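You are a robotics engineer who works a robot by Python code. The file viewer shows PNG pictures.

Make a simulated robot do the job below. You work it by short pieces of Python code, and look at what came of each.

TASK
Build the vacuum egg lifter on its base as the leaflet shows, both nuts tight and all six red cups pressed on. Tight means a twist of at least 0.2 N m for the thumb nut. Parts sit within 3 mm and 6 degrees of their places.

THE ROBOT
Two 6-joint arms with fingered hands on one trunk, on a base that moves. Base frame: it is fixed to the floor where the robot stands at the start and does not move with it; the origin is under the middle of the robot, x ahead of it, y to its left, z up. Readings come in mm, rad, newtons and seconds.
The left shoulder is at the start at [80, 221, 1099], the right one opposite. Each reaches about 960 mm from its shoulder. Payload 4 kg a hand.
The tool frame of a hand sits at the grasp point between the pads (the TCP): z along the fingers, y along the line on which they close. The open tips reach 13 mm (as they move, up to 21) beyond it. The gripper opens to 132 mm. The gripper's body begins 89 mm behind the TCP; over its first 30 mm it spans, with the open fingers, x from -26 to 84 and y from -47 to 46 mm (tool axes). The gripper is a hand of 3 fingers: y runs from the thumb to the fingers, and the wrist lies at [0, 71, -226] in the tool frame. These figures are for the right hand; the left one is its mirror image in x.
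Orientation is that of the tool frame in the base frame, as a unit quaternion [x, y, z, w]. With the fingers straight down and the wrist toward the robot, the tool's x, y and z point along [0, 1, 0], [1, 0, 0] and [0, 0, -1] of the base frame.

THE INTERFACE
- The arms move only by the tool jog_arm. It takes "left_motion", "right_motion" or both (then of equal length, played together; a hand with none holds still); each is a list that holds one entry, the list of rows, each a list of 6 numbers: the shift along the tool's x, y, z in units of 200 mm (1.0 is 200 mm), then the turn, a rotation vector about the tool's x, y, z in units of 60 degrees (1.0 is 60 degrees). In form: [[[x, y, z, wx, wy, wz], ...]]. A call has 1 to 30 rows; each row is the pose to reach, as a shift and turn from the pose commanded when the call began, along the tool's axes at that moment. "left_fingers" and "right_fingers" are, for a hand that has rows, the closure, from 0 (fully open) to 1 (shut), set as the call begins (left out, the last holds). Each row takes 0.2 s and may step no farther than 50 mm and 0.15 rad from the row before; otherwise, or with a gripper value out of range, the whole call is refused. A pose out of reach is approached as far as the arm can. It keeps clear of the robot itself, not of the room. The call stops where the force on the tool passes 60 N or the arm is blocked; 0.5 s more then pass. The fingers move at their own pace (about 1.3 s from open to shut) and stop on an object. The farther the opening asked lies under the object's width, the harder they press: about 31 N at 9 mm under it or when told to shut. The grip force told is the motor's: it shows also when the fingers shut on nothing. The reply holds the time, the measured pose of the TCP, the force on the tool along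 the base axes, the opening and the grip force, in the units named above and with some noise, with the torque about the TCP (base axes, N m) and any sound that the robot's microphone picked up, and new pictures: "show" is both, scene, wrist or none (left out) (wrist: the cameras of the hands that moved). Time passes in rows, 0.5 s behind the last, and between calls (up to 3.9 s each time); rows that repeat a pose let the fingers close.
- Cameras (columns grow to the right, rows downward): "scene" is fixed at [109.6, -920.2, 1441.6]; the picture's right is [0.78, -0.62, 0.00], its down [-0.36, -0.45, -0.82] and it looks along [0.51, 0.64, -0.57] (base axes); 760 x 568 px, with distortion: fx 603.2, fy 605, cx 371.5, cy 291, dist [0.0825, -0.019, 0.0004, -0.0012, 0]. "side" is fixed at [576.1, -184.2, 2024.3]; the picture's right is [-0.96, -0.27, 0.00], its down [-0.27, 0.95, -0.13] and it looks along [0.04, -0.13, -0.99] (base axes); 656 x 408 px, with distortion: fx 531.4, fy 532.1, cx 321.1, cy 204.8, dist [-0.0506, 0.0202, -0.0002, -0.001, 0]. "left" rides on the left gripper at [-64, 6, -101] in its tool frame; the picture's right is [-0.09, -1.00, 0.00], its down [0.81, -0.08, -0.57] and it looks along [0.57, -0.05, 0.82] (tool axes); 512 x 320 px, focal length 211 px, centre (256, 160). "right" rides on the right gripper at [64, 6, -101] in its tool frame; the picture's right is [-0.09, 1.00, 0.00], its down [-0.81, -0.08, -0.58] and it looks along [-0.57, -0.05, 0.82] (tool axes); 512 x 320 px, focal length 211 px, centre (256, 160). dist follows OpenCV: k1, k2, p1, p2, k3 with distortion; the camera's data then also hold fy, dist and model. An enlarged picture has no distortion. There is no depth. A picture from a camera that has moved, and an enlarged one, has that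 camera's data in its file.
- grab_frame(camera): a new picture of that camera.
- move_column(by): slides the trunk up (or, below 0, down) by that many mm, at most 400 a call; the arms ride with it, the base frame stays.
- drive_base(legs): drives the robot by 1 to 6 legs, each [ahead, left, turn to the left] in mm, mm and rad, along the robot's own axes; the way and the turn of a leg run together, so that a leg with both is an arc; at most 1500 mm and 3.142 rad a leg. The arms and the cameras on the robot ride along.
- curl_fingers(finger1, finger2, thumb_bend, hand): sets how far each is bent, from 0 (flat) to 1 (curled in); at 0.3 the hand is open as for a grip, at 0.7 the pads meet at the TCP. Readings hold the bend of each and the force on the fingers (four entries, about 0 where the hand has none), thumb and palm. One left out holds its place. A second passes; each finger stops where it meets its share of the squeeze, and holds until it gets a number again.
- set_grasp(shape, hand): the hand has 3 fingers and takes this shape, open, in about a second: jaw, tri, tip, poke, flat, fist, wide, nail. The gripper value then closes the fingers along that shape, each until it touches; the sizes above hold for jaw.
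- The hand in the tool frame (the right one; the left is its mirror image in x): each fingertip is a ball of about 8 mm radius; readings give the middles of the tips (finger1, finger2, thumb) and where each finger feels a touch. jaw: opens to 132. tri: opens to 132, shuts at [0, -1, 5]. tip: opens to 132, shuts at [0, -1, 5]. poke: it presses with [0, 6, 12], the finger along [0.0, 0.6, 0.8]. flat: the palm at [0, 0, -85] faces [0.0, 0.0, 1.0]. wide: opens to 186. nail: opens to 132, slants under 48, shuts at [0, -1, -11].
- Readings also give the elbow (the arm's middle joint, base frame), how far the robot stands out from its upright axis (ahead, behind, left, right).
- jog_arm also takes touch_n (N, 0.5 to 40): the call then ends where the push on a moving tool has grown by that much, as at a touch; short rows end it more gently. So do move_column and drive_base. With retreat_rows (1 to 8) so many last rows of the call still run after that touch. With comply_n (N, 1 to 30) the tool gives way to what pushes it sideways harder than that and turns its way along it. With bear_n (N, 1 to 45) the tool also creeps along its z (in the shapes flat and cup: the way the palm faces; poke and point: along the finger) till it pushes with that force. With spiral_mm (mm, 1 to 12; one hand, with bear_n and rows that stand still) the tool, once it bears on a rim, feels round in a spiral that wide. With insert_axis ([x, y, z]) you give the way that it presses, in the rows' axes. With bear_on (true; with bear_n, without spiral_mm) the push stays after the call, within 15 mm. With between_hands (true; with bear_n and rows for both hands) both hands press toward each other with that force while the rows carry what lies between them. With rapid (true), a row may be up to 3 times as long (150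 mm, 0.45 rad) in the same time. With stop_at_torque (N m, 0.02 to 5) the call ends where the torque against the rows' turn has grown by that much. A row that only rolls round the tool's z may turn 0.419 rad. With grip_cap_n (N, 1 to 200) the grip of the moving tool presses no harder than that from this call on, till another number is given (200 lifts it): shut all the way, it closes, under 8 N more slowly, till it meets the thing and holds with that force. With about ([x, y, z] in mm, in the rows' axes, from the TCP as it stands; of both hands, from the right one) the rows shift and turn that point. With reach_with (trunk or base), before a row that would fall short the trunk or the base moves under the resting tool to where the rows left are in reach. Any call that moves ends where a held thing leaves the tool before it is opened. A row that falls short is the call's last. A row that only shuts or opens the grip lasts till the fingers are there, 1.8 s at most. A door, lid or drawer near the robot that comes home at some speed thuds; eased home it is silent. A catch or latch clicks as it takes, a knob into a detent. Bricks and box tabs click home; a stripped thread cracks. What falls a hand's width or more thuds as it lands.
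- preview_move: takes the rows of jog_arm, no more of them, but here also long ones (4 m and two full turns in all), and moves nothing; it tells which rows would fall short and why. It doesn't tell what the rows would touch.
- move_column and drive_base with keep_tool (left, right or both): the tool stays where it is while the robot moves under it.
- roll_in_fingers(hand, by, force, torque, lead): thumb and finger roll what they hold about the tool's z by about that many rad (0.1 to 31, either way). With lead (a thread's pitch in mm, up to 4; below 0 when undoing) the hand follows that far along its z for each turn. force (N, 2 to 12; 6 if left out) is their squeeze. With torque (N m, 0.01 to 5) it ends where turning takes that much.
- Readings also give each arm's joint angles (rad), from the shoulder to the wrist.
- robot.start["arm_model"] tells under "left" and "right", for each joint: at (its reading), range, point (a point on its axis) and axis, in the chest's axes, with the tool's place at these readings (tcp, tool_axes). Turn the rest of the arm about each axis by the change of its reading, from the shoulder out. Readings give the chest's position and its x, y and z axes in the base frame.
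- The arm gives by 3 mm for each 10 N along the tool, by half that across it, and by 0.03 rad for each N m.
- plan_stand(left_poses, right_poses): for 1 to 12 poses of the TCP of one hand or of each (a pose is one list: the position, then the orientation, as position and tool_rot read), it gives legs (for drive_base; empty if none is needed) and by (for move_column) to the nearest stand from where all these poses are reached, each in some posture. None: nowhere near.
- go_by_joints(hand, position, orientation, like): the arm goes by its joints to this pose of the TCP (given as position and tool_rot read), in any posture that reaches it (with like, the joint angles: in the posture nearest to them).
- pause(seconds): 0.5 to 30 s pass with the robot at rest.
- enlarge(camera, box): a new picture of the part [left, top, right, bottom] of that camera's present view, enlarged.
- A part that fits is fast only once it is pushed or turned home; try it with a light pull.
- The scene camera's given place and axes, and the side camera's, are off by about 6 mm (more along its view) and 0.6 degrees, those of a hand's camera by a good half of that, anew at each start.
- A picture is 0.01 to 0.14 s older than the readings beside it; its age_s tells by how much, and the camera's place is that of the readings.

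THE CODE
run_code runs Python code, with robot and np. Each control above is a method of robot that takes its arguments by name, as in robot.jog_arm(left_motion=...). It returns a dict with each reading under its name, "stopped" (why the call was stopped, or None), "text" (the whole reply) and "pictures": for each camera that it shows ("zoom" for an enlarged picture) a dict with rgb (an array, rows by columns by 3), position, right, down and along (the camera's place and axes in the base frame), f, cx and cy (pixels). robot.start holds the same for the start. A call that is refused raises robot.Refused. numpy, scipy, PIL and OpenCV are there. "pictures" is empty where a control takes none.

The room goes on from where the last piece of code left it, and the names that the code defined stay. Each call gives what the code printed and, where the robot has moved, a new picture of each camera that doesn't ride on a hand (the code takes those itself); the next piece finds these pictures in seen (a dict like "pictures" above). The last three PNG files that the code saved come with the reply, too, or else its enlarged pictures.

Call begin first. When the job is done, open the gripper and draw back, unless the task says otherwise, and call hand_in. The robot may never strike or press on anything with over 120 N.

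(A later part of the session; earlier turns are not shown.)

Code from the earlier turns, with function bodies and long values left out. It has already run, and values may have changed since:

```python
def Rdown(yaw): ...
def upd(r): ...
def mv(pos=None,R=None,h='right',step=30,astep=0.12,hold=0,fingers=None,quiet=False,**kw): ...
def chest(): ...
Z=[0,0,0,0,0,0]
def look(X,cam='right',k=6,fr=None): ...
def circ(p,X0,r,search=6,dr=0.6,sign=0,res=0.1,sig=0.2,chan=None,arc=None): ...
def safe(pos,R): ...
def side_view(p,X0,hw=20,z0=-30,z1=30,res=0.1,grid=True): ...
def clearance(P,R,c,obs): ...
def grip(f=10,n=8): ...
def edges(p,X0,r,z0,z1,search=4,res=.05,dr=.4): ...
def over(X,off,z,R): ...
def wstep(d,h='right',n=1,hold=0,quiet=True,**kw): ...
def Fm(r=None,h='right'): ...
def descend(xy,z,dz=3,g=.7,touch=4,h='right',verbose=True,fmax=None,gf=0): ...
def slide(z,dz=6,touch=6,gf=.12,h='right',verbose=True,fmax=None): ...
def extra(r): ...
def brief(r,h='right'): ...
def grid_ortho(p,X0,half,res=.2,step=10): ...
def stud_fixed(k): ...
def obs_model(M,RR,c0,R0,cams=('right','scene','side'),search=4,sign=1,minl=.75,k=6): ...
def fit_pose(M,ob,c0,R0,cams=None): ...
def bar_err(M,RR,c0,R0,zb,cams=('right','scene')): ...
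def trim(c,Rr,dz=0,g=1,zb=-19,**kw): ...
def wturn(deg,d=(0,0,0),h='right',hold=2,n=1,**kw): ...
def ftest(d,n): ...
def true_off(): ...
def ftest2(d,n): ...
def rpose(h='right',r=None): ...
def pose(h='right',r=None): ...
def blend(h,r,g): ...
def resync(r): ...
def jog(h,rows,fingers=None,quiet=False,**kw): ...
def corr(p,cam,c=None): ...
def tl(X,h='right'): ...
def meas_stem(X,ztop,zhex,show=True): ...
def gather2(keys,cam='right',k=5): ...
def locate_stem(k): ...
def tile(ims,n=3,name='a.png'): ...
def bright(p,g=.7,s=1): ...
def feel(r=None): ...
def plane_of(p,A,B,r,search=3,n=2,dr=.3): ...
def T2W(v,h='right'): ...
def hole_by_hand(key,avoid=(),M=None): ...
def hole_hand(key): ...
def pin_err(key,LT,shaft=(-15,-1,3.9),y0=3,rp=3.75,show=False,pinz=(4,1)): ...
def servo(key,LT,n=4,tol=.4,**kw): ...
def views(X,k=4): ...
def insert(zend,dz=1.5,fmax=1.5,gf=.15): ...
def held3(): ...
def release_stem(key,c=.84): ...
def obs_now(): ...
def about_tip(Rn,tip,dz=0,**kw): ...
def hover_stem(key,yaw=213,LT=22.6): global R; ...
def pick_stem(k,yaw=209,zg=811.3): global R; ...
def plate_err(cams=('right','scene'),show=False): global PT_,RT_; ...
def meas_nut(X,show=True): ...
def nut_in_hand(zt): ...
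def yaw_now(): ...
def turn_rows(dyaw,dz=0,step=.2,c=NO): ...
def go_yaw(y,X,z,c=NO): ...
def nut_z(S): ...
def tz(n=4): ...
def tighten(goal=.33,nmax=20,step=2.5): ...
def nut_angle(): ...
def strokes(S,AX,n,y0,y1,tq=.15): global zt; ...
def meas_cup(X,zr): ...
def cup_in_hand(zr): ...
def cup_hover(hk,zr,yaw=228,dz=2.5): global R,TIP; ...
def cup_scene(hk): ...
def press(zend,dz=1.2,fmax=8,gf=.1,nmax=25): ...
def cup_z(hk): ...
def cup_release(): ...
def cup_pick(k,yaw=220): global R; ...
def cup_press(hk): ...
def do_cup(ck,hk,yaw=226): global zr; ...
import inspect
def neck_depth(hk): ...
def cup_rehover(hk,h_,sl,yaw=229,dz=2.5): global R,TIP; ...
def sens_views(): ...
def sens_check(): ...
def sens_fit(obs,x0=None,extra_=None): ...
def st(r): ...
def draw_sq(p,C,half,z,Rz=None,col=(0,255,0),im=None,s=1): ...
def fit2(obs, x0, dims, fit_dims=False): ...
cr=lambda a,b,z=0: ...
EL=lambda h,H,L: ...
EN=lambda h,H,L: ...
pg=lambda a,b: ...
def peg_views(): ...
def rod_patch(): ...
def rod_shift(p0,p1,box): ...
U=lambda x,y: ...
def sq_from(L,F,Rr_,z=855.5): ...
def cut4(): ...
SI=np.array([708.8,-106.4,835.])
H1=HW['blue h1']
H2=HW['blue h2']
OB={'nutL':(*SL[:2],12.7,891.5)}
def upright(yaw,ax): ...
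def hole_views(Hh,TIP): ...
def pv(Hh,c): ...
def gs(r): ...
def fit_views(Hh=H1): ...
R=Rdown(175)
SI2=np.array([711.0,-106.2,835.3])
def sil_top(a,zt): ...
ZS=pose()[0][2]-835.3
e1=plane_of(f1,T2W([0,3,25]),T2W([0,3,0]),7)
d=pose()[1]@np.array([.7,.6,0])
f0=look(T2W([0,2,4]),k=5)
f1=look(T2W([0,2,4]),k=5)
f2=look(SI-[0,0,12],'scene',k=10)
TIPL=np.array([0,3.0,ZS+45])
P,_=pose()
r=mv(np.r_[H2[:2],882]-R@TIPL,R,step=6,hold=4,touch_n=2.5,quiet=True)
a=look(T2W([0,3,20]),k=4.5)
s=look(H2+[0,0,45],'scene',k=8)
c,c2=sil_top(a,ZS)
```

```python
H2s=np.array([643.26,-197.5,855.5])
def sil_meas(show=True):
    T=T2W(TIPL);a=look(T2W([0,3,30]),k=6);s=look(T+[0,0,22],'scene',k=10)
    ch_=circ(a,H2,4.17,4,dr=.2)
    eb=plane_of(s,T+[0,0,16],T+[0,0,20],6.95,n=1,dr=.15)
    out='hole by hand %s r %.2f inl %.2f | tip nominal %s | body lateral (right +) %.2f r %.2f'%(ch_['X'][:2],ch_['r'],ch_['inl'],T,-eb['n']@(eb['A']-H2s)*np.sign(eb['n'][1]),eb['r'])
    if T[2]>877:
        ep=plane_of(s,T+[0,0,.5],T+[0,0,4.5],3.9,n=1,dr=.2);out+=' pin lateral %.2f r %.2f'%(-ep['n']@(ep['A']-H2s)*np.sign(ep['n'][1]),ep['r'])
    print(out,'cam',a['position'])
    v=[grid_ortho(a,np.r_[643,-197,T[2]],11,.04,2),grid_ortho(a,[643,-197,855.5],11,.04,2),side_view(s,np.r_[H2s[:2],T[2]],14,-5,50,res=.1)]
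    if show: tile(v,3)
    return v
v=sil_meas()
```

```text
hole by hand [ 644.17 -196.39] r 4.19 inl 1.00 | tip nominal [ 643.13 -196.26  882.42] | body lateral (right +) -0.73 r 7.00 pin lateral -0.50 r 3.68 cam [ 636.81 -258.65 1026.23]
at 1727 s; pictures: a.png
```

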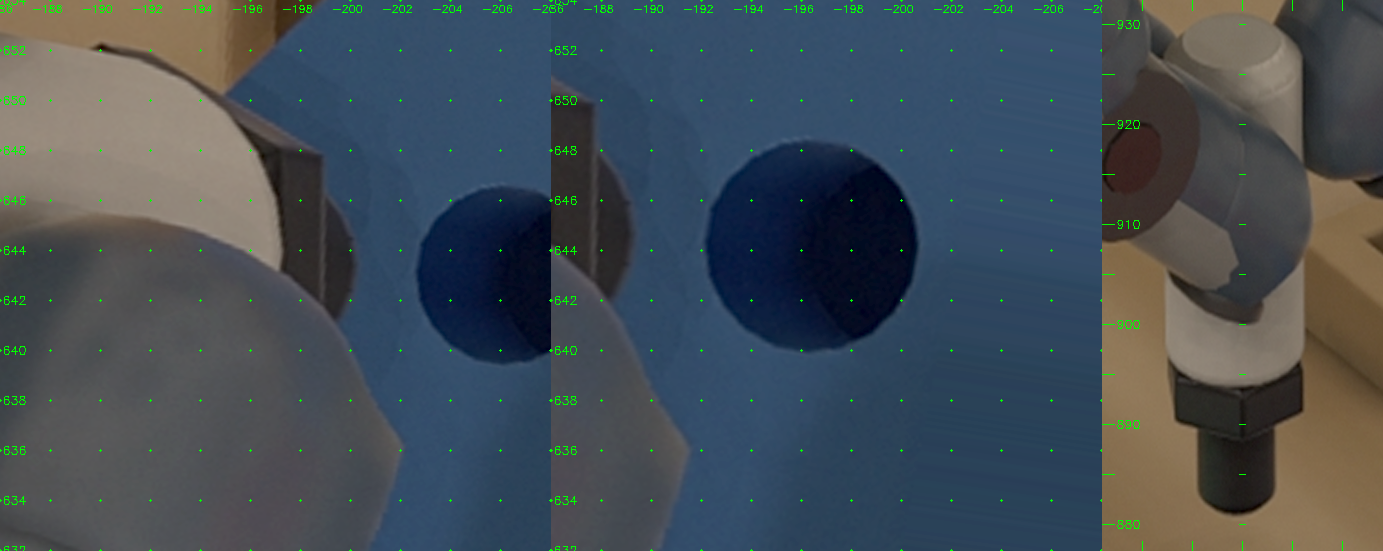

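```python
wstep([.75,.15,-2.6],hold=1);r=wstep([0,0,-20.4],n=7,hold=4,touch_n=2);print(r['stopped'],Fm());gs(r)
v=sil_meas()
```

```text
None [ 0.09 -0.4  -0.06]
   [[12.0, 9.7, 4.7], [-12.6, 8.7, 5.1], [0.3, -11.2, 4.4]] [2.6, 2.7, 0.1, 0.0, 4.7, 0.0]
hole by hand [ 644.5  -197.45] r 3.98 inl 0.56 | tip nominal [ 643.77 -196.56  859.19] | body lateral (right +) -0.74 r 6.94 cam [ 637.63 -258.84 1003.06]
at 1731 s; pictures: scene, side, a.png
```

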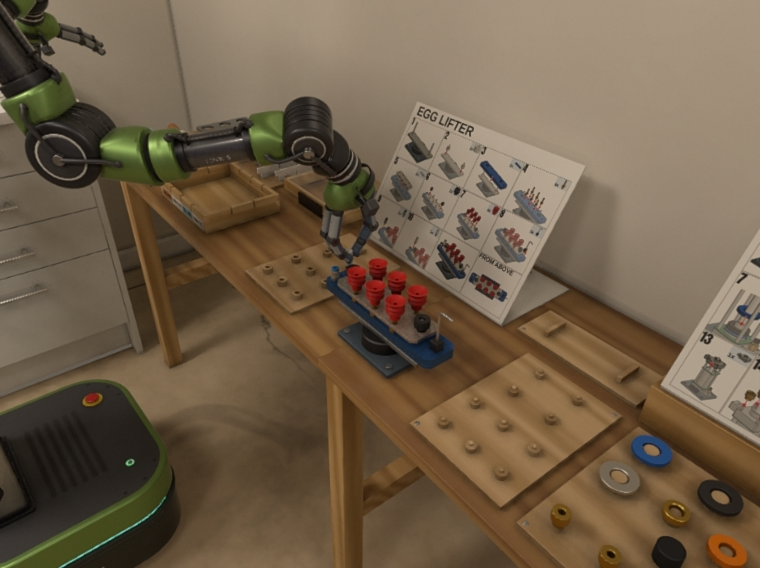

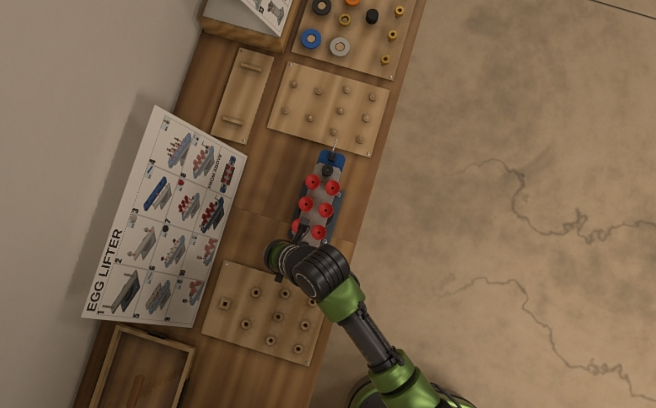

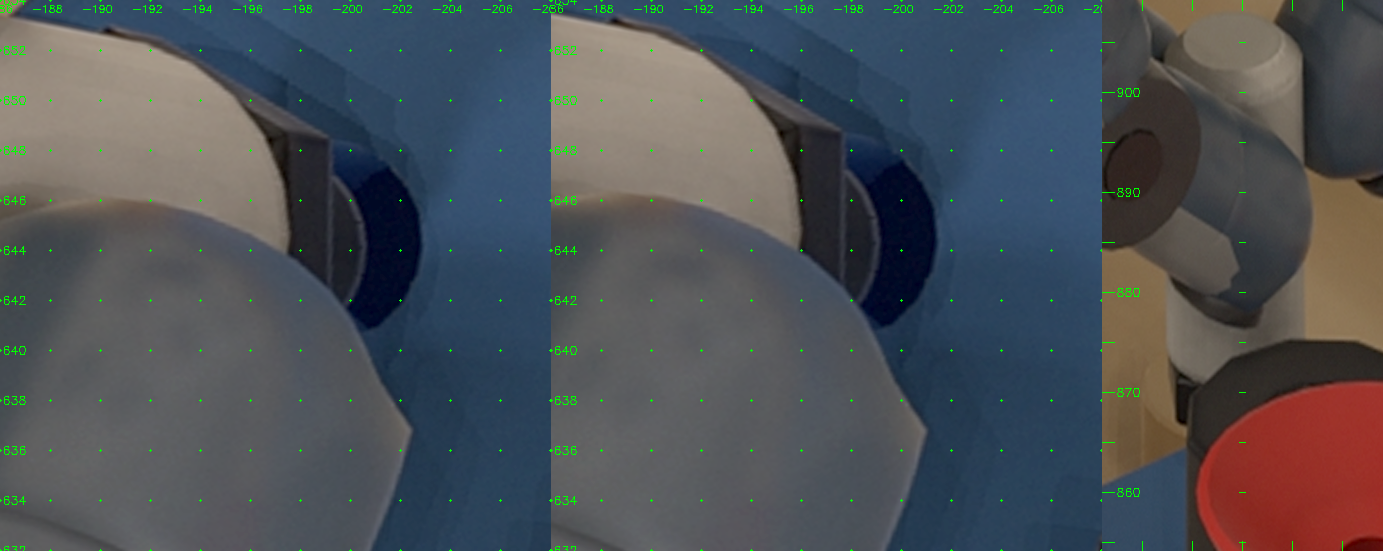

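```python
wstep([.4,-.3,2.6],hold=1);r=wstep([0,0,-5.6],n=2,hold=4);print(r['stopped'],Fm());gs(r)
v=sil_meas()
```

```text
None [ 0.16 -0.27 -0.1 ]
   [[12.0, 9.7, 4.7], [-12.6, 8.7, 5.1], [0.3, -11.2, 4.4]] [2.8, 2.8, 0.0, 0.0, 4.7, 0.1]
hole by hand [ 639.3  -196.27] r 4.48 inl 0.48 | tip nominal [ 644.2  -196.74  856.1 ] | body lateral (right +) 0.41 r 6.92 cam [ 638.24 -258.96 1000.  ]
at 1732 s; pictures: scene, side, a.png
```

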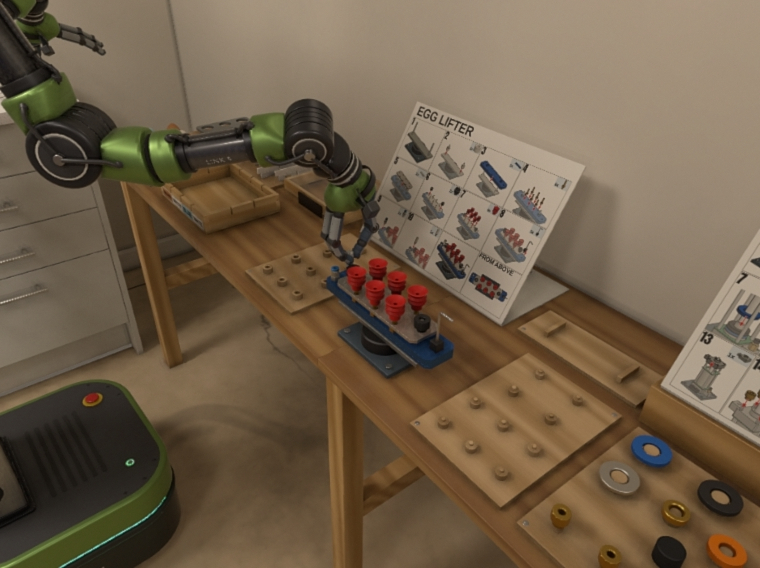

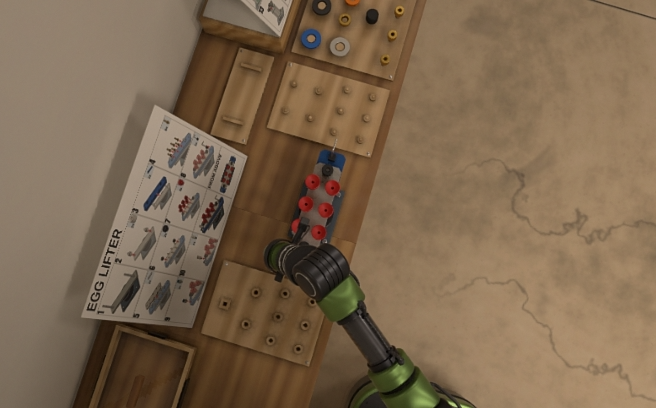

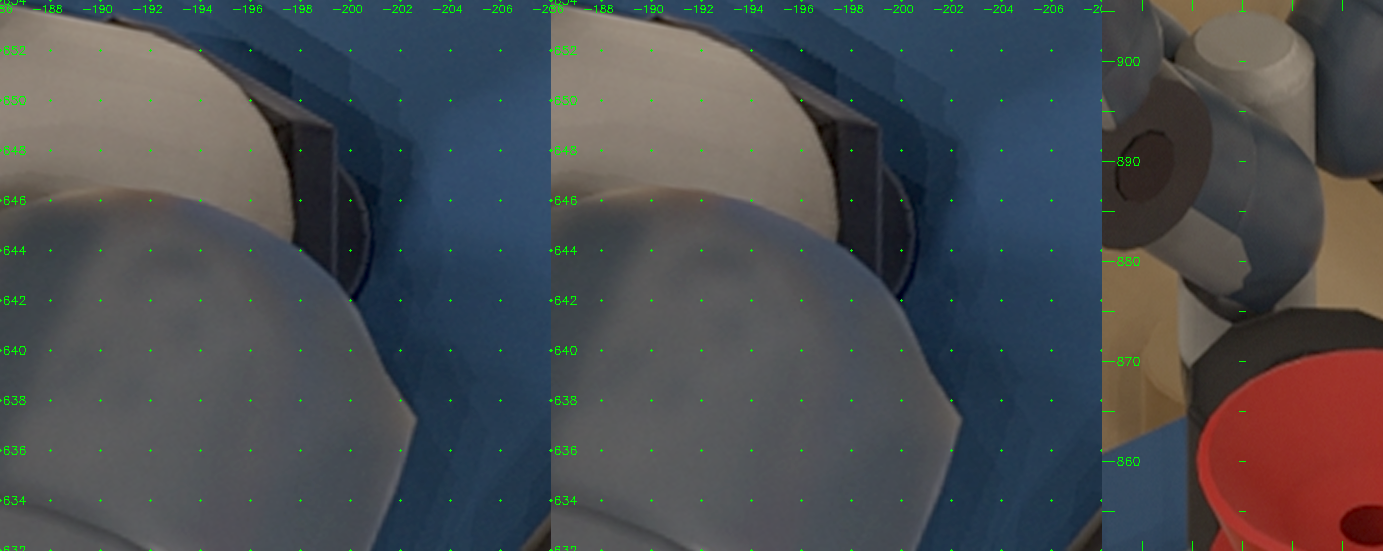

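```python
wstep([-.25,.5,2.6],hold=2);r=wstep([0,0,-2.6],n=1,hold=4);print(r['stopped'],Fm());gs(r)
v=sil_meas()
```

```text
None [-0.11  0.02  0.01]
   [[12.0, 9.7, 4.7], [-12.6, 8.7, 5.1], [0.3, -11.2, 4.4]] [2.7, 2.8, 0.0, 0.0, 4.6, 0.1]
hole by hand [ 644.35 -197.  ] r 4.32 inl 0.51 | tip nominal [ 643.73 -196.38  855.9 ] | body lateral (right +) -0.54 r 6.92 cam [ 637.82 -258.56  999.82]
at 1734 s; pictures: scene, side, a.png
```

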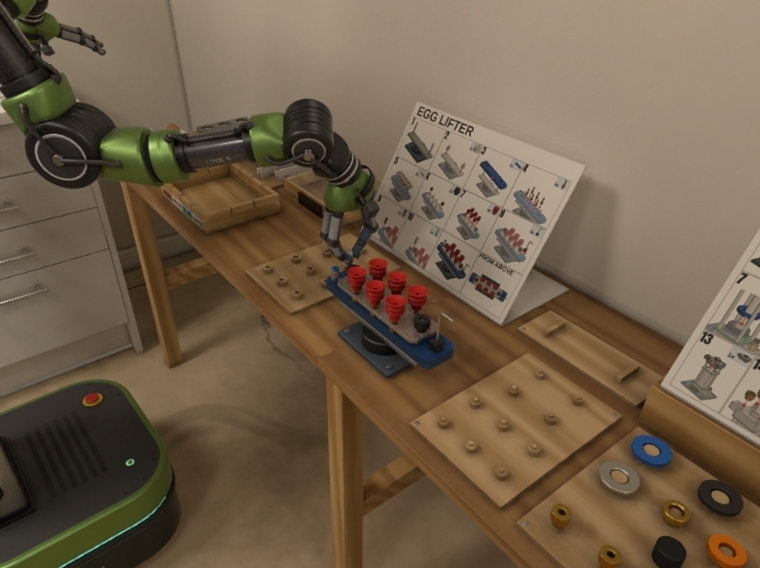

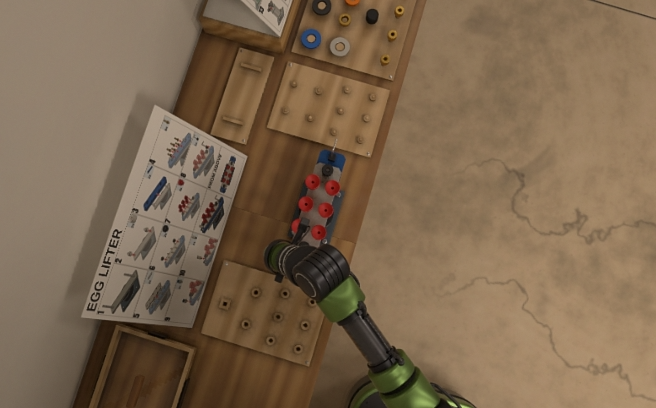

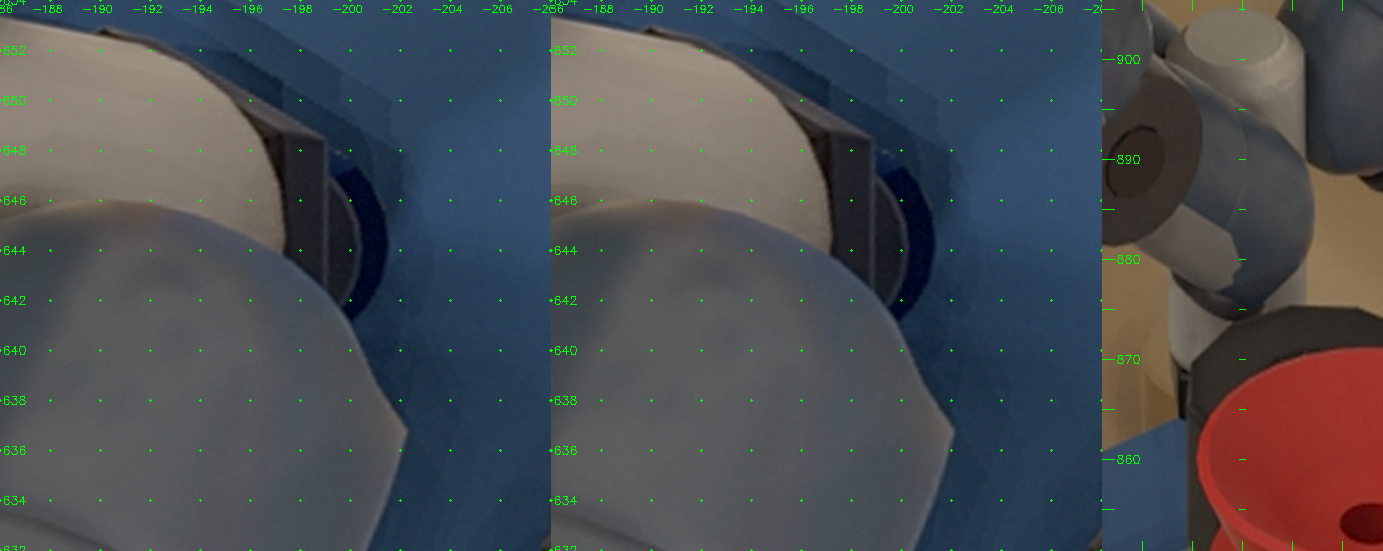

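```python
r=wstep([.05,-.12,-2.6],n=1,hold=4);print(r['stopped'],Fm());gs(r)
v=sil_meas()
```

```text
None [ 0.23  0.   -0.02]
   [[12.0, 9.7, 4.7], [-12.6, 8.7, 5.1], [0.3, -11.2, 4.4]] [2.6, 2.8, 0.0, 0.0, 4.6, 0.1]
hole by hand [ 646.12 -194.49] r 3.83 inl 0.44 | tip nominal [ 643.7  -196.57  853.06] | body lateral (right +) -0.43 r 7.06 cam [ 637.81 -258.74  996.98]
at 1735 s; pictures: scene, side, a.png
```

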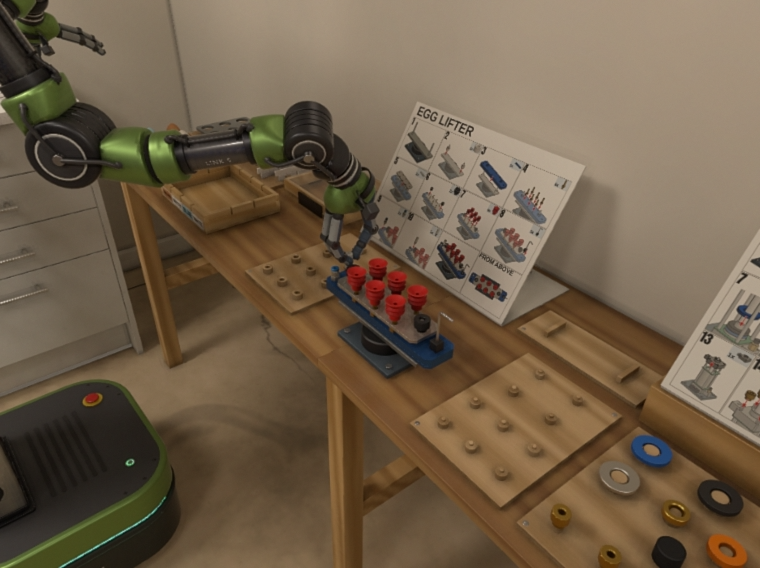

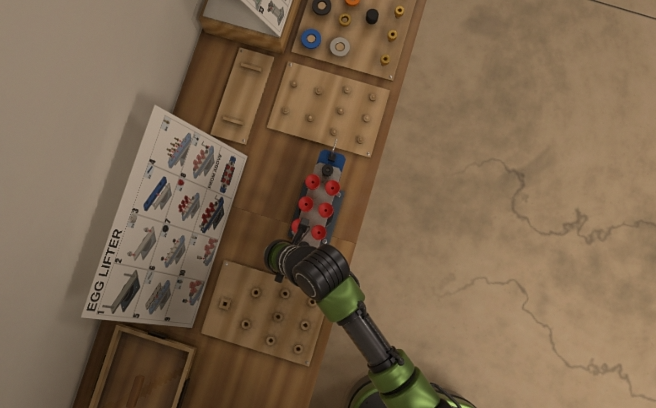

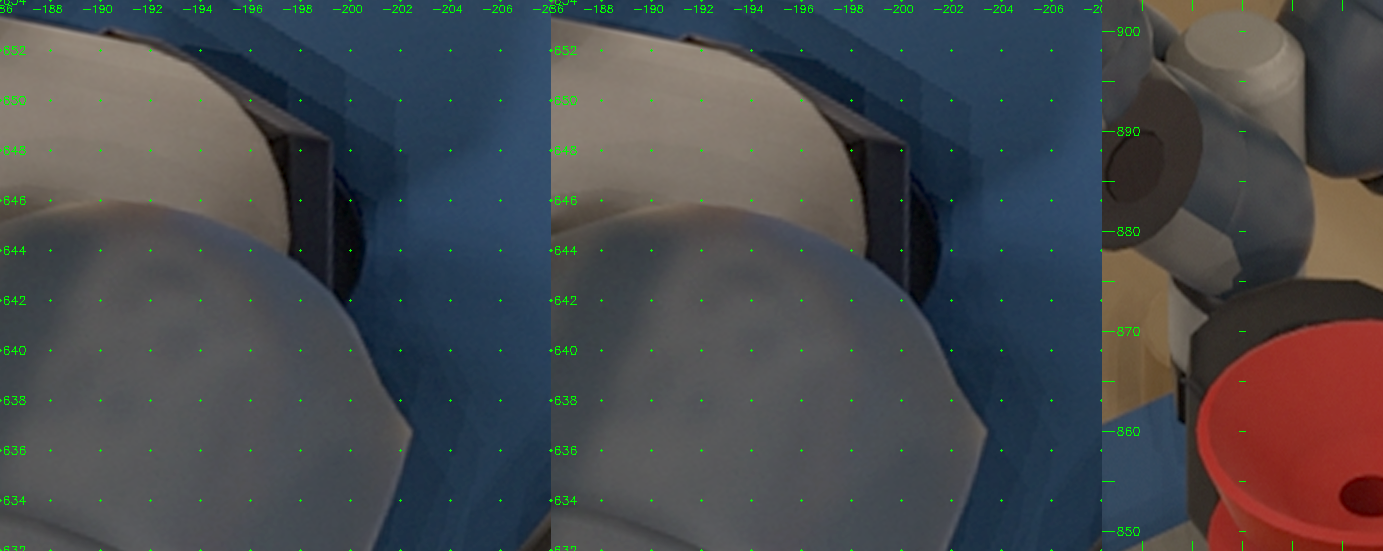

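```python
v=[]
for dz in (2.6,2.6,2.2,1.3,1.3):
    r=wstep([0,0,-dz],n=1,hold=4);gs(r);print(T2W(TIPL),Fm(),extra(r))
    s=look(H2s+[0,0,25],'scene',k=12);v.append(side_view(s,H2s,14,0,45,res=.1))
    if Fm()[2]>1.5: break
tile(v+[bright(look(T2W([0,3,22]),k=5))],6)
```

```text
[[12.0, 9.7, 4.7], [-12.6, 8.7, 5.1], [0.3, -11.2, 4.4]] [2.8, 2.8, 0.0, 0.0, 4.6, 0.0]
[ 643.74 -196.55  850.41] [-0.18  0.06 -0.13] 
   [[11.9, 8.8, 3.8], [-12.3, 7.3, 3.9], [-0.2, -8.4, 3.3]] [1.7, 1.3, 0.0, 0.0, 2.7, 0.1]
[ 643.73 -196.63  847.8 ] [-0.04 -0.17 -0.11] 
   [[11.9, 8.8, 3.8], [-12.3, 7.3, 3.9], [-0.2, -8.4, 3.3]] [1.7, 1.3, 0.1, 0.0, 2.7, 0.1]
[ 643.86 -196.6   845.4 ] [-0.16 -0.09  0.03] 
   [[11.9, 8.8, 3.8], [-12.3, 7.3, 3.9], [-0.2, -8.4, 3.3]] [1.7, 1.4, 0.1, 0.1, 2.5, 0.1]
[ 643.85 -196.65  844.2 ] [-0.27  0.41  0.3 ] 
   [[11.9, 8.8, 3.8], [-12.3, 7.3, 3.9], [-0.2, -8.4, 3.3]] [1.6, 1.4, 0.0, 0.1, 3.0, 0.1]
[ 643.94 -196.71  843.34] [ 0.21 -0.31  0.57]
at 1741 s; pictures: scene, side, a.png
```

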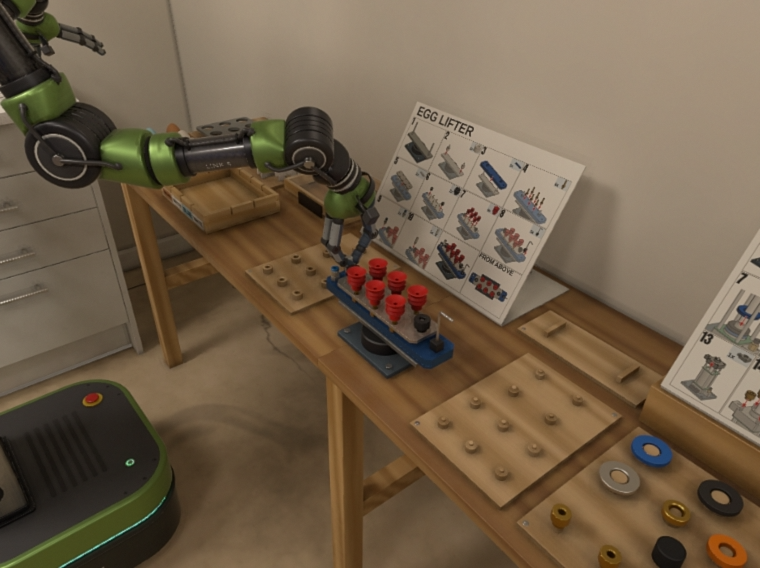

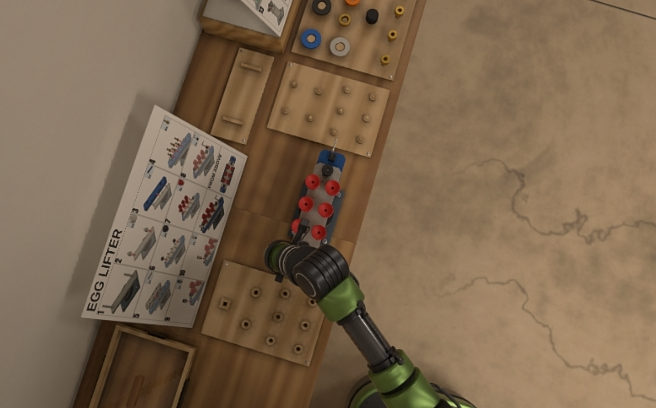

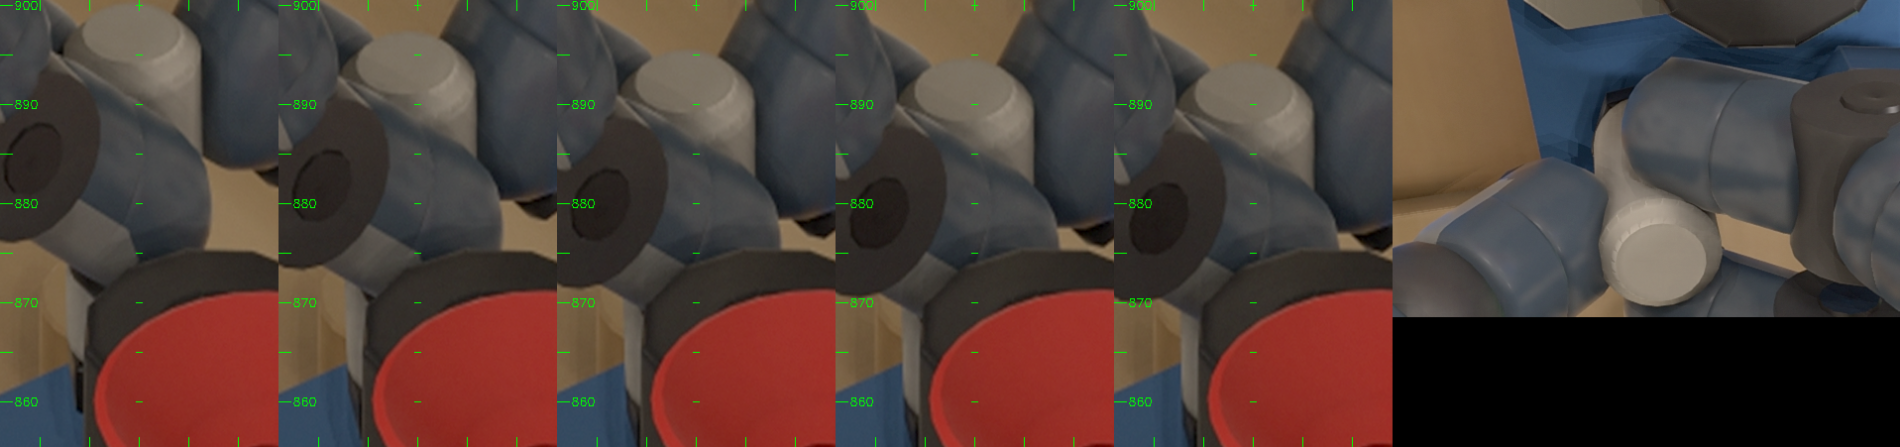

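```python
r=wstep([0,0,-1.4],n=1,hold=4);gs(r);print(T2W(TIPL),Fm(),extra(r))
s=look(H2s+[0,0,25],'scene',k=12);v=[side_view(s,H2s,14,0,45,res=.1)]
wstep([0,0,3.2],n=1,hold=2);print(pose()[0])
print('clear',clearance(*pose(),.85,{**OB,'fit':(*H1[:2],7.5,878.8)}))
r=jog('right',[Z]*4,fingers=.86,quiet=True);gs(r);print(r['right_width'],Fm(),extra(r))
r=wstep([0,0,18],n=4,hold=1,touch_n=2);print(r['stopped'])
r=wstep([0,0,45],n=3,hold=3,fingers=.7) if False else wstep([0,0,45],n=3,hold=3)
a=look(H2+[-12,0,15],k=3.5);s=look(H2+[-8,0,20],'scene',k=9)
tile(v+[bright(a),side_view(s,H2s+[-8,0,0],28,-10,45,res=.1)],3)
```

```text
[[12.2, 7.9, 4.8], [-12.3, 7.3, 3.9], [-0.2, -8.4, 3.3]] [1.7, 1.8, 0.1, 0.0, 4.2, 0.1]
[ 643.99 -196.72  842.17] [1.04 0.91 2.64] heard: snap
[ 647.32 -196.89  886.5 ]
clear (np.float64(3.1), 'fit')
   [[11.9, 18.0, 5.1], [-12.2, 17.0, 4.3], [0.0, -17.8, 3.6]] [0.1, 0.1, 0.0, 0.1, 0.0, 0.0]
18.5 [ 0.28  0.24 -0.74] 
None
at 1747 s; pictures: scene, side, a.png
```

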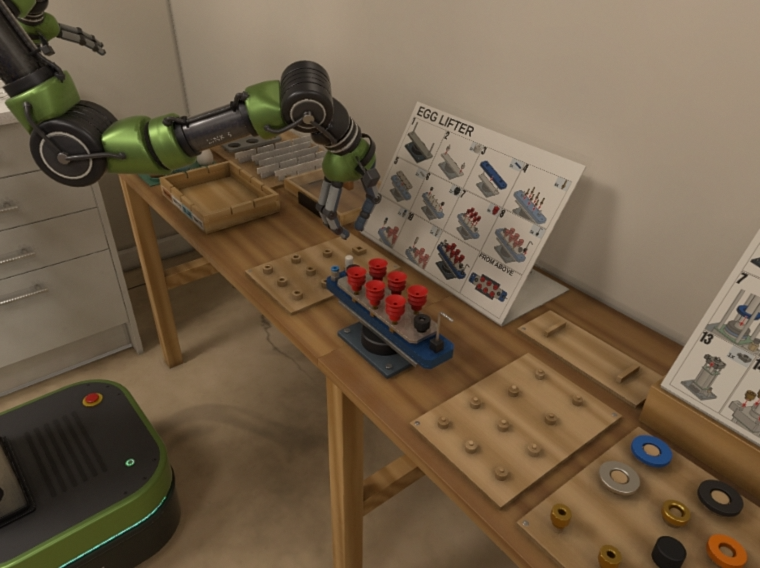

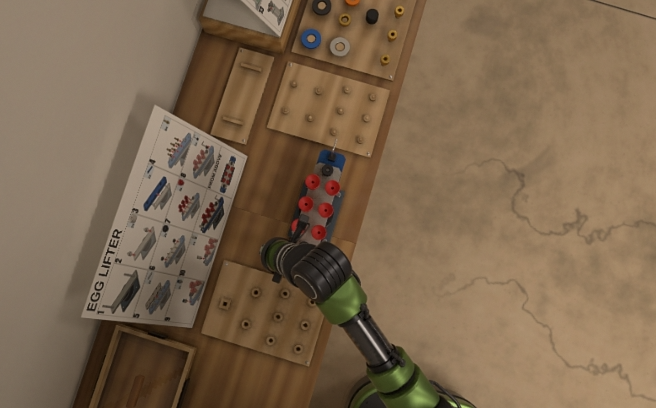

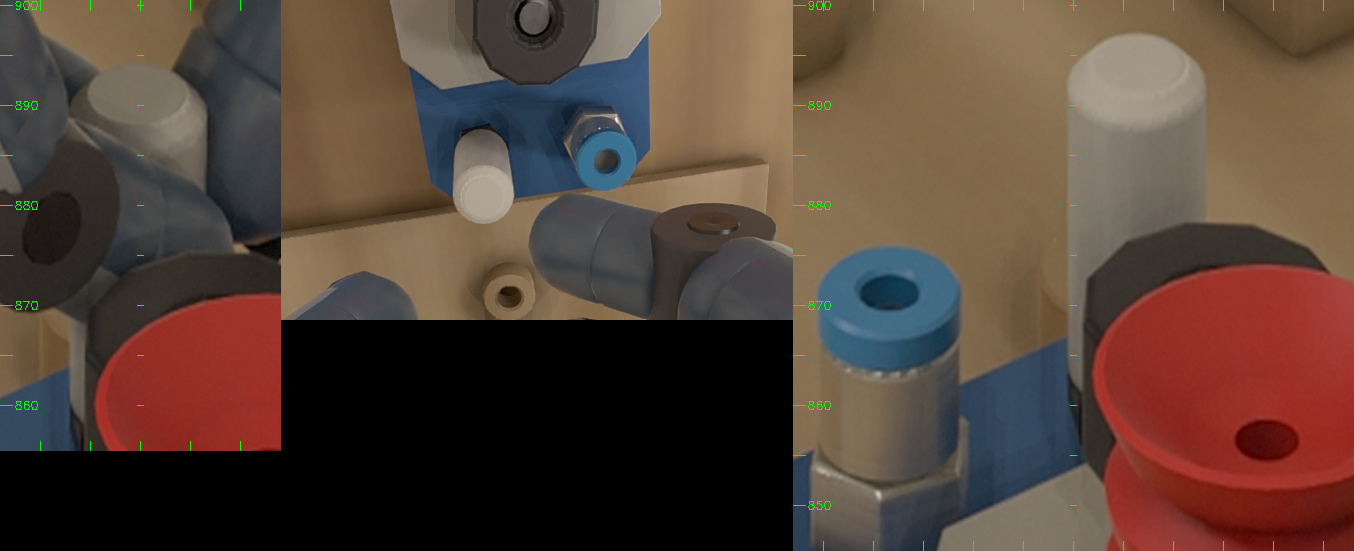

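```python
R=Rdown(180);P,_=pose();mv([P[0],P[1],960],R,quiet=True);r=jog('right',[Z]*5,fingers=.35,quiet=True);gs(r)
ft=np.array(r['right_fingertips'],float);F1=np.array([12,(ft[0,1]+ft[1,1])/2,5.]);print(F1)
FTP=np.array([614.0,-197.0,878.8])
tgt=lambda z:np.r_[FTP[:2]+[1.5,0],z+8]-R@F1
OB2={**OB,'sil':(*H2[:2],7,891.5)}
print(clearance(tgt(876),R,.35,OB2),safe(tgt(884),R))
mv(tgt(935),R,quiet=True);r=mv(tgt(884),R,step=8,hold=3,touch_n=2.5,quiet=True);print(r['stopped'],pose()[0])
s=look(FTP+[0,0,5],'scene',k=10);a=look(FTP,k=4)
tile([side_view(s,FTP,25,-25,30,res=.11),bright(a)],2)
```

```text
[[11.2, 51.3, 5.6], [-11.7, 50.8, 6.4], [0.3, -52.0, 4.9]] [0.1, 0.0, 0.0, 0.0, 0.0, 0.0]
[12.   51.05  5.  ]
(np.float64(1.5), 'sil') True
None [ 666.72 -184.78  896.94]
at 1753 s; pictures: scene, side, a.png
```

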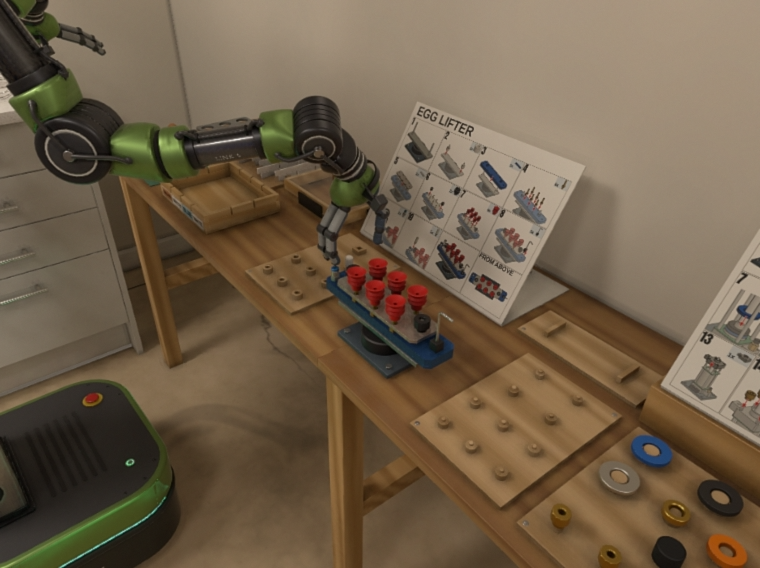

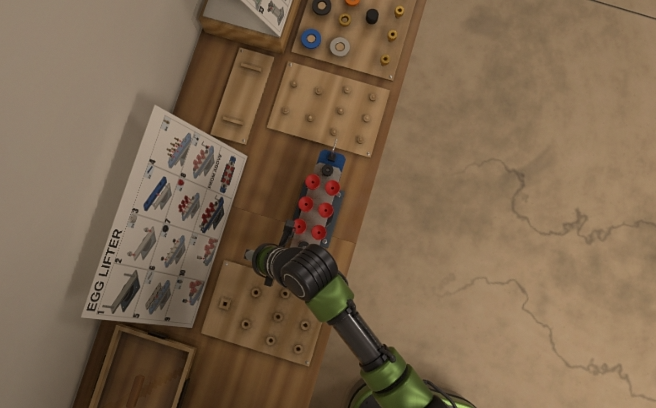

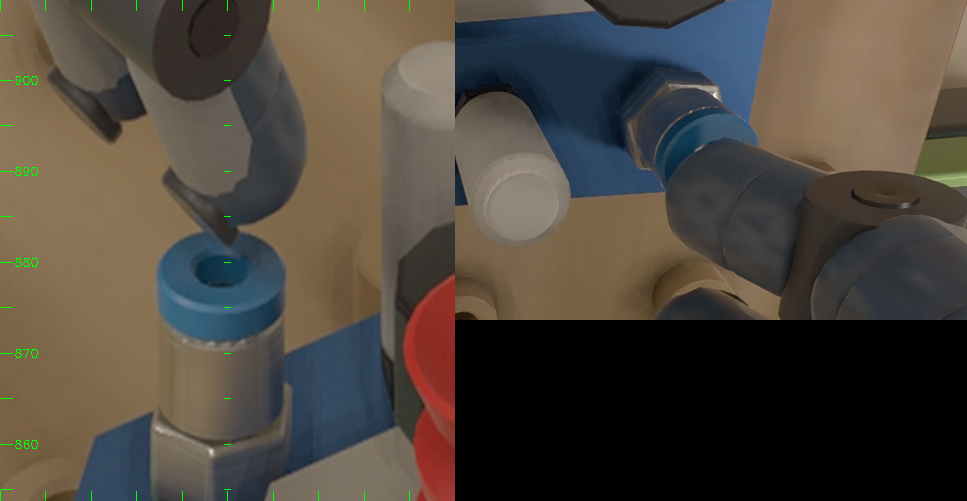

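```python
def press_home(fmax=8,n=14,dz=1.3):
    snap=False
    for i in range(n):
        r=wstep([0,0,-dz],hold=3);ex=extra(r);snap|='snap' in ex or 'click' in ex
        print('  %.1f'%pose()[0][2],Fm(),r['right_finger forces'],ex)
        if r['stopped'] or Fm()[2]>fmax or (snap and Fm()[2]>3.5): break
    return snap
wstep([0,0,-2.6],hold=1)
sn=press_home();print(sn)
s=look(FTP+[0,0,5],'scene',k=10);a=look(FTP,k=4)
tile([side_view(s,FTP,25,-32,25,res=.11),bright(a)],2)
```

```text
893.4 [ 0.14  0.13 -0.18] [0.1, 0.1, 0.1, 0.0, 0.0, 0.0] 
  892.5 [ 0.28 -0.03  1.31] [1.5, 0.1, 0.0, 0.0, 0.0, 0.1] 
  891.5 [0.28 0.37 2.29] [2.2, 0.1, 0.0, 0.0, 0.0, 0.0] 
  890.7 [0.59 0.09 3.82] [4.1, 0.1, 0.0, 0.0, 0.0, 0.1] heard: snap
True
at 1757 s; pictures: scene, side, a.png
```

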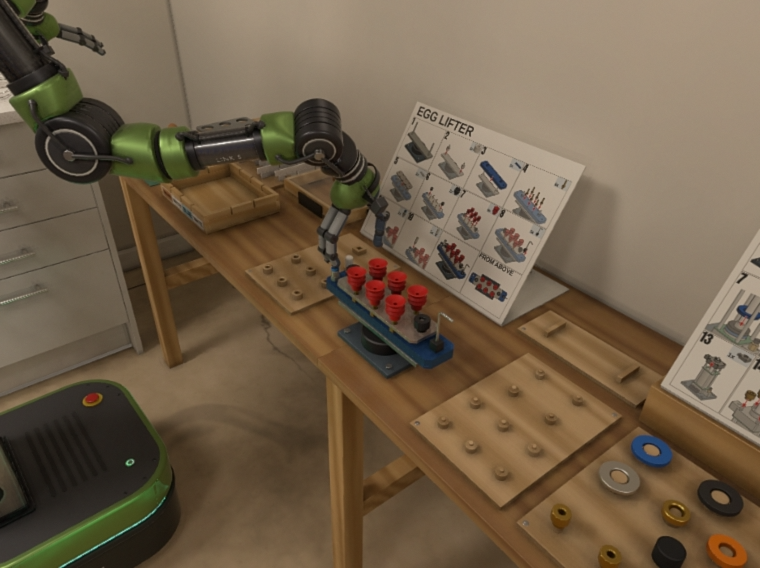

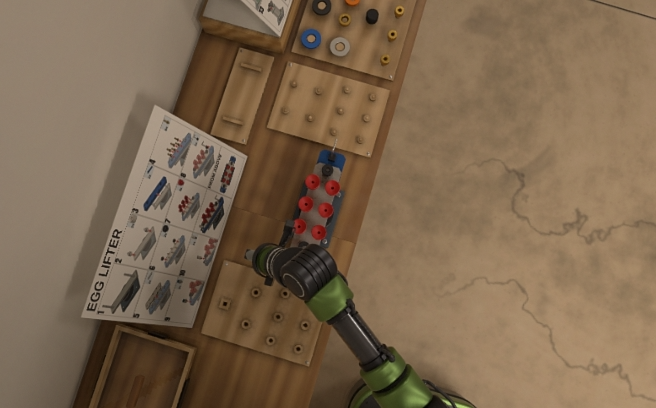

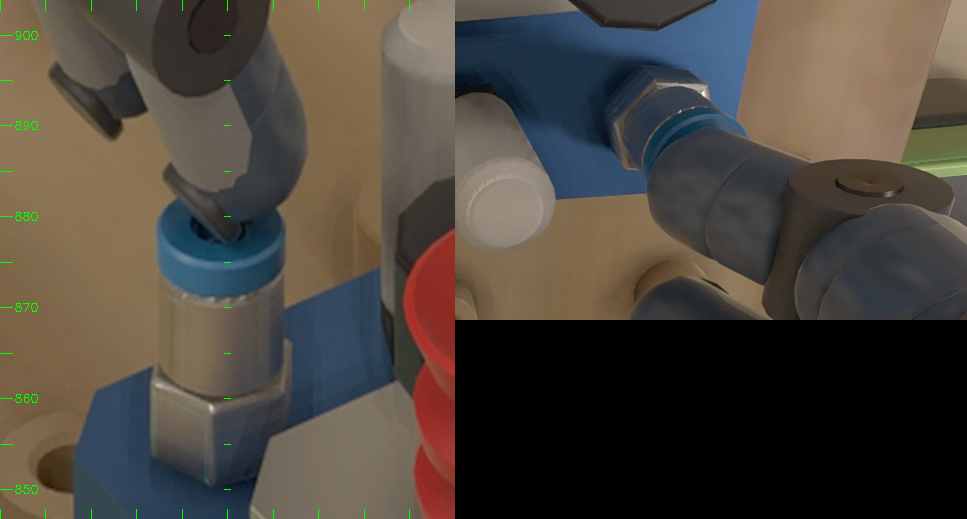

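```python
wstep([0,0,6],n=2);wstep([0,0,90],n=4);mv([675,-300,990],R,quiet=True)
r=resync(robot.drive_base(legs=[[0,-230,0]],keep_tool='right'));print(r['stopped'],chest())
EB=np.array([623.6,-445.0,924.3])
tgt=lambda z:np.r_[EB[:2]+[.5,0],z+8]-R@F1
assert safe(tgt(965),R);mv(tgt(970),R,quiet=True);r=mv(tgt(931),R,step=8,hold=3,touch_n=2,quiet=True);print(r['stopped'],pose()[0])
s=look(EB,'scene',k=10);a=look(EB,k=3.5)
tile([side_view(s,EB,25,-25,30,res=.11),bright(a),grid_ortho(a,EB-[0,0,2],22,.1,5)],3);print(T2W(F1),a['position'])
```

```text
None [ 126.7   99.8 1449.6]
None [ 675.87 -433.17  943.77]
[ 624.82 -445.15  938.73] [ 671.73 -495.87 1046.37]
at 1770 s; pictures: scene, side, a.png
```

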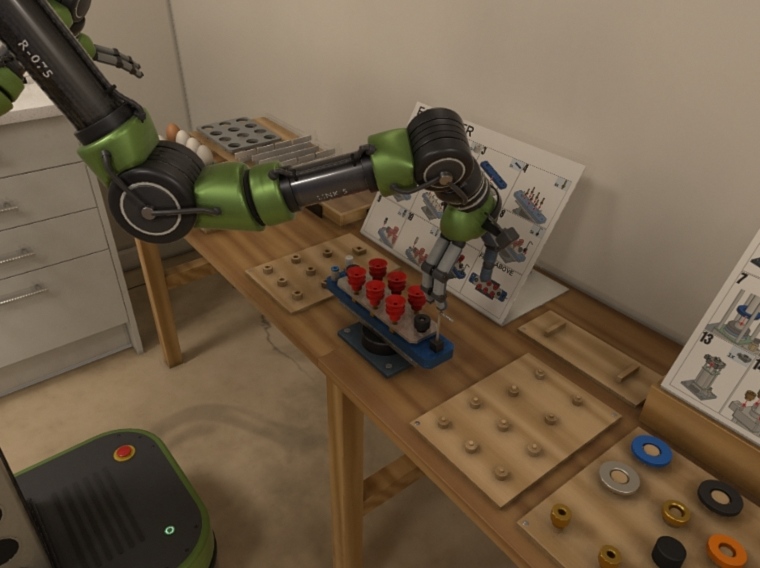

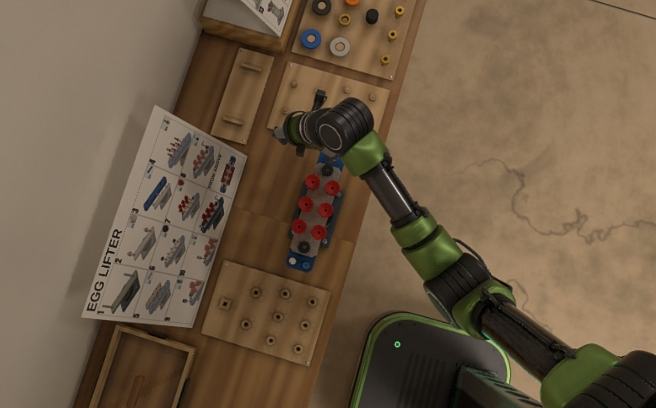

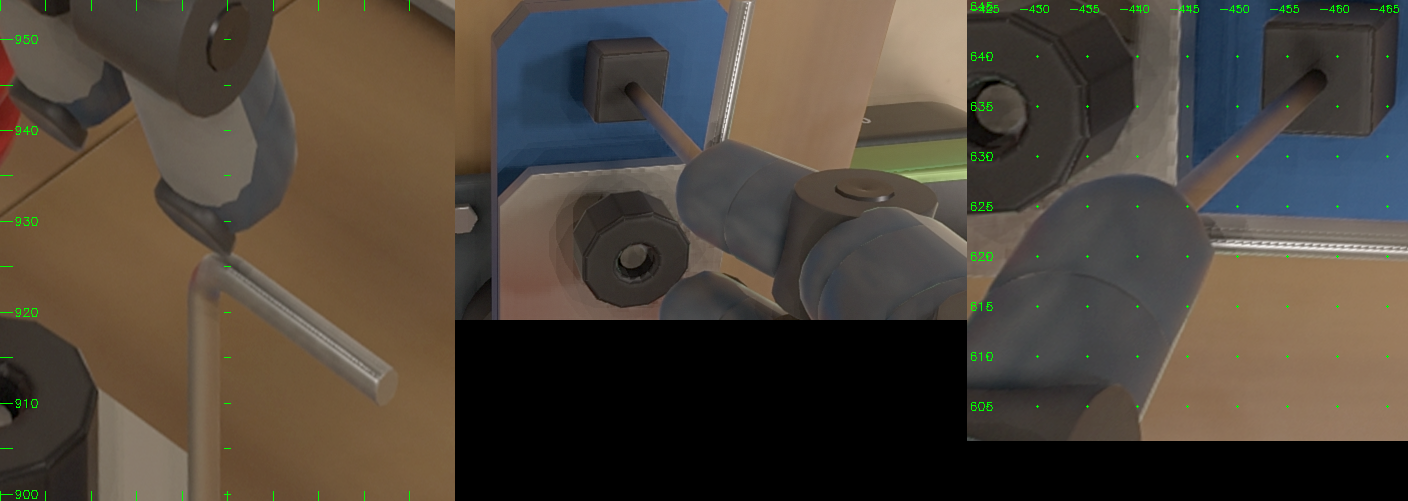

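```python
wstep([0,-1,-2.6],hold=1)
sn=press_home();print(sn)
s=look(EB-[0,0,30],'scene',k=6);a=look(EB,k=3.5)
tile([side_view(s,EB,25,-82,20,res=.18),bright(a)],2)
```

```text
939.7 [-0.12  0.57 -0.06] [0.1, 0.1, 0.0, 0.0, 0.0, 0.1] 
  938.3 [-0.07 -0.29  0.75] [0.2, 0.0, 0.0, 0.0, 0.0, 0.1] 
  937.2 [-0.24 -0.03  1.84] [2.4, 0.0, 0.0, 0.0, 0.0, 0.1] 
  936.3 [-0.47 -0.04  4.01] [4.6, 0.0, 0.1, 0.1, 0.0, 0.0] heard: snap
True
at 1775 s; pictures: scene, side, a.png
```

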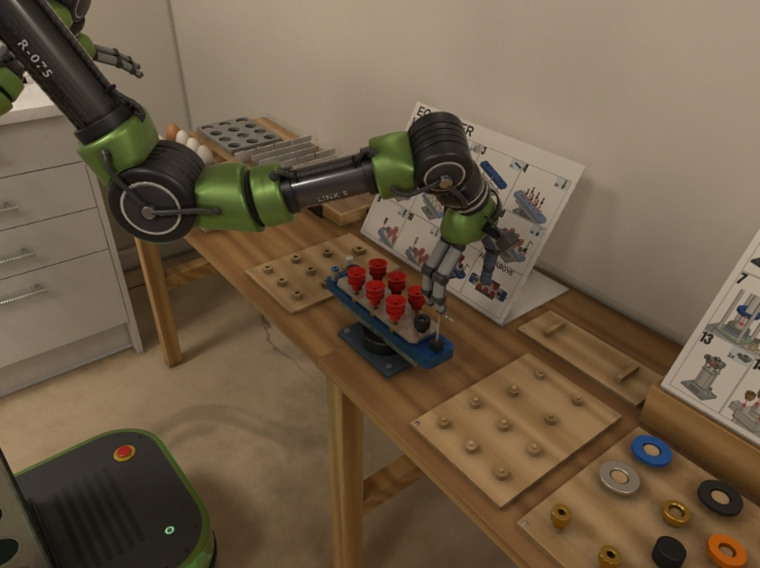

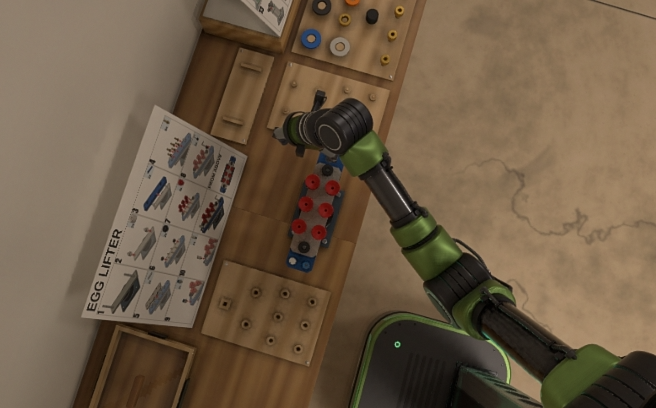

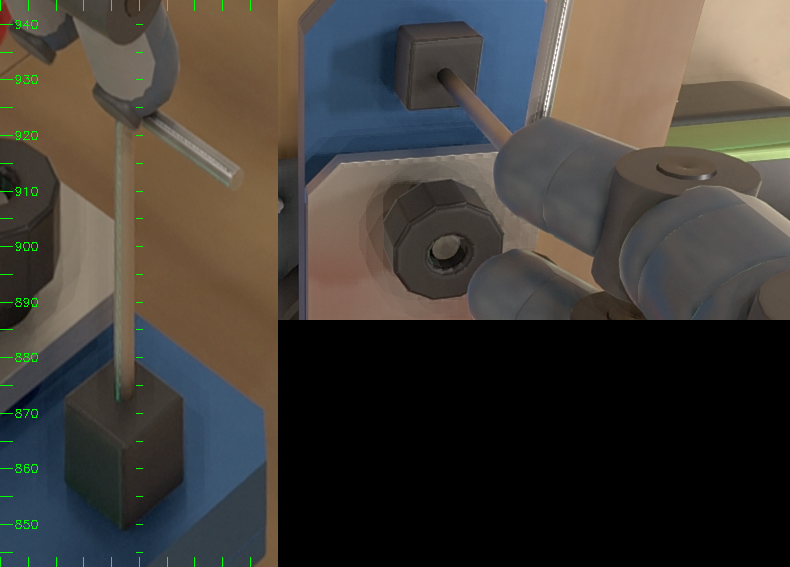

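```python
wstep([0,0,6],n=2);wstep([0,0,70],n=4,hold=1)
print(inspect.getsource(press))
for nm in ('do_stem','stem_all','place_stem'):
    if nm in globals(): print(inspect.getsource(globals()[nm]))
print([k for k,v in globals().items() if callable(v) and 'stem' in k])
```

```text
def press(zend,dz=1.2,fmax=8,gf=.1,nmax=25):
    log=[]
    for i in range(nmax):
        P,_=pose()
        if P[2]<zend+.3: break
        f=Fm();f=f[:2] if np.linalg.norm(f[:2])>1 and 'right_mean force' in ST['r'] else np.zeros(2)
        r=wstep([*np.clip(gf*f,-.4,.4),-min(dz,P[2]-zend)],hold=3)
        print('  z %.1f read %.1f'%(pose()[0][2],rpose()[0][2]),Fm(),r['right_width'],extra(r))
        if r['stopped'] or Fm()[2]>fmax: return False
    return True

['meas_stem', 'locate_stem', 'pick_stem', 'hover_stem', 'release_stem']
at 1777 s; pictures: scene, side
```

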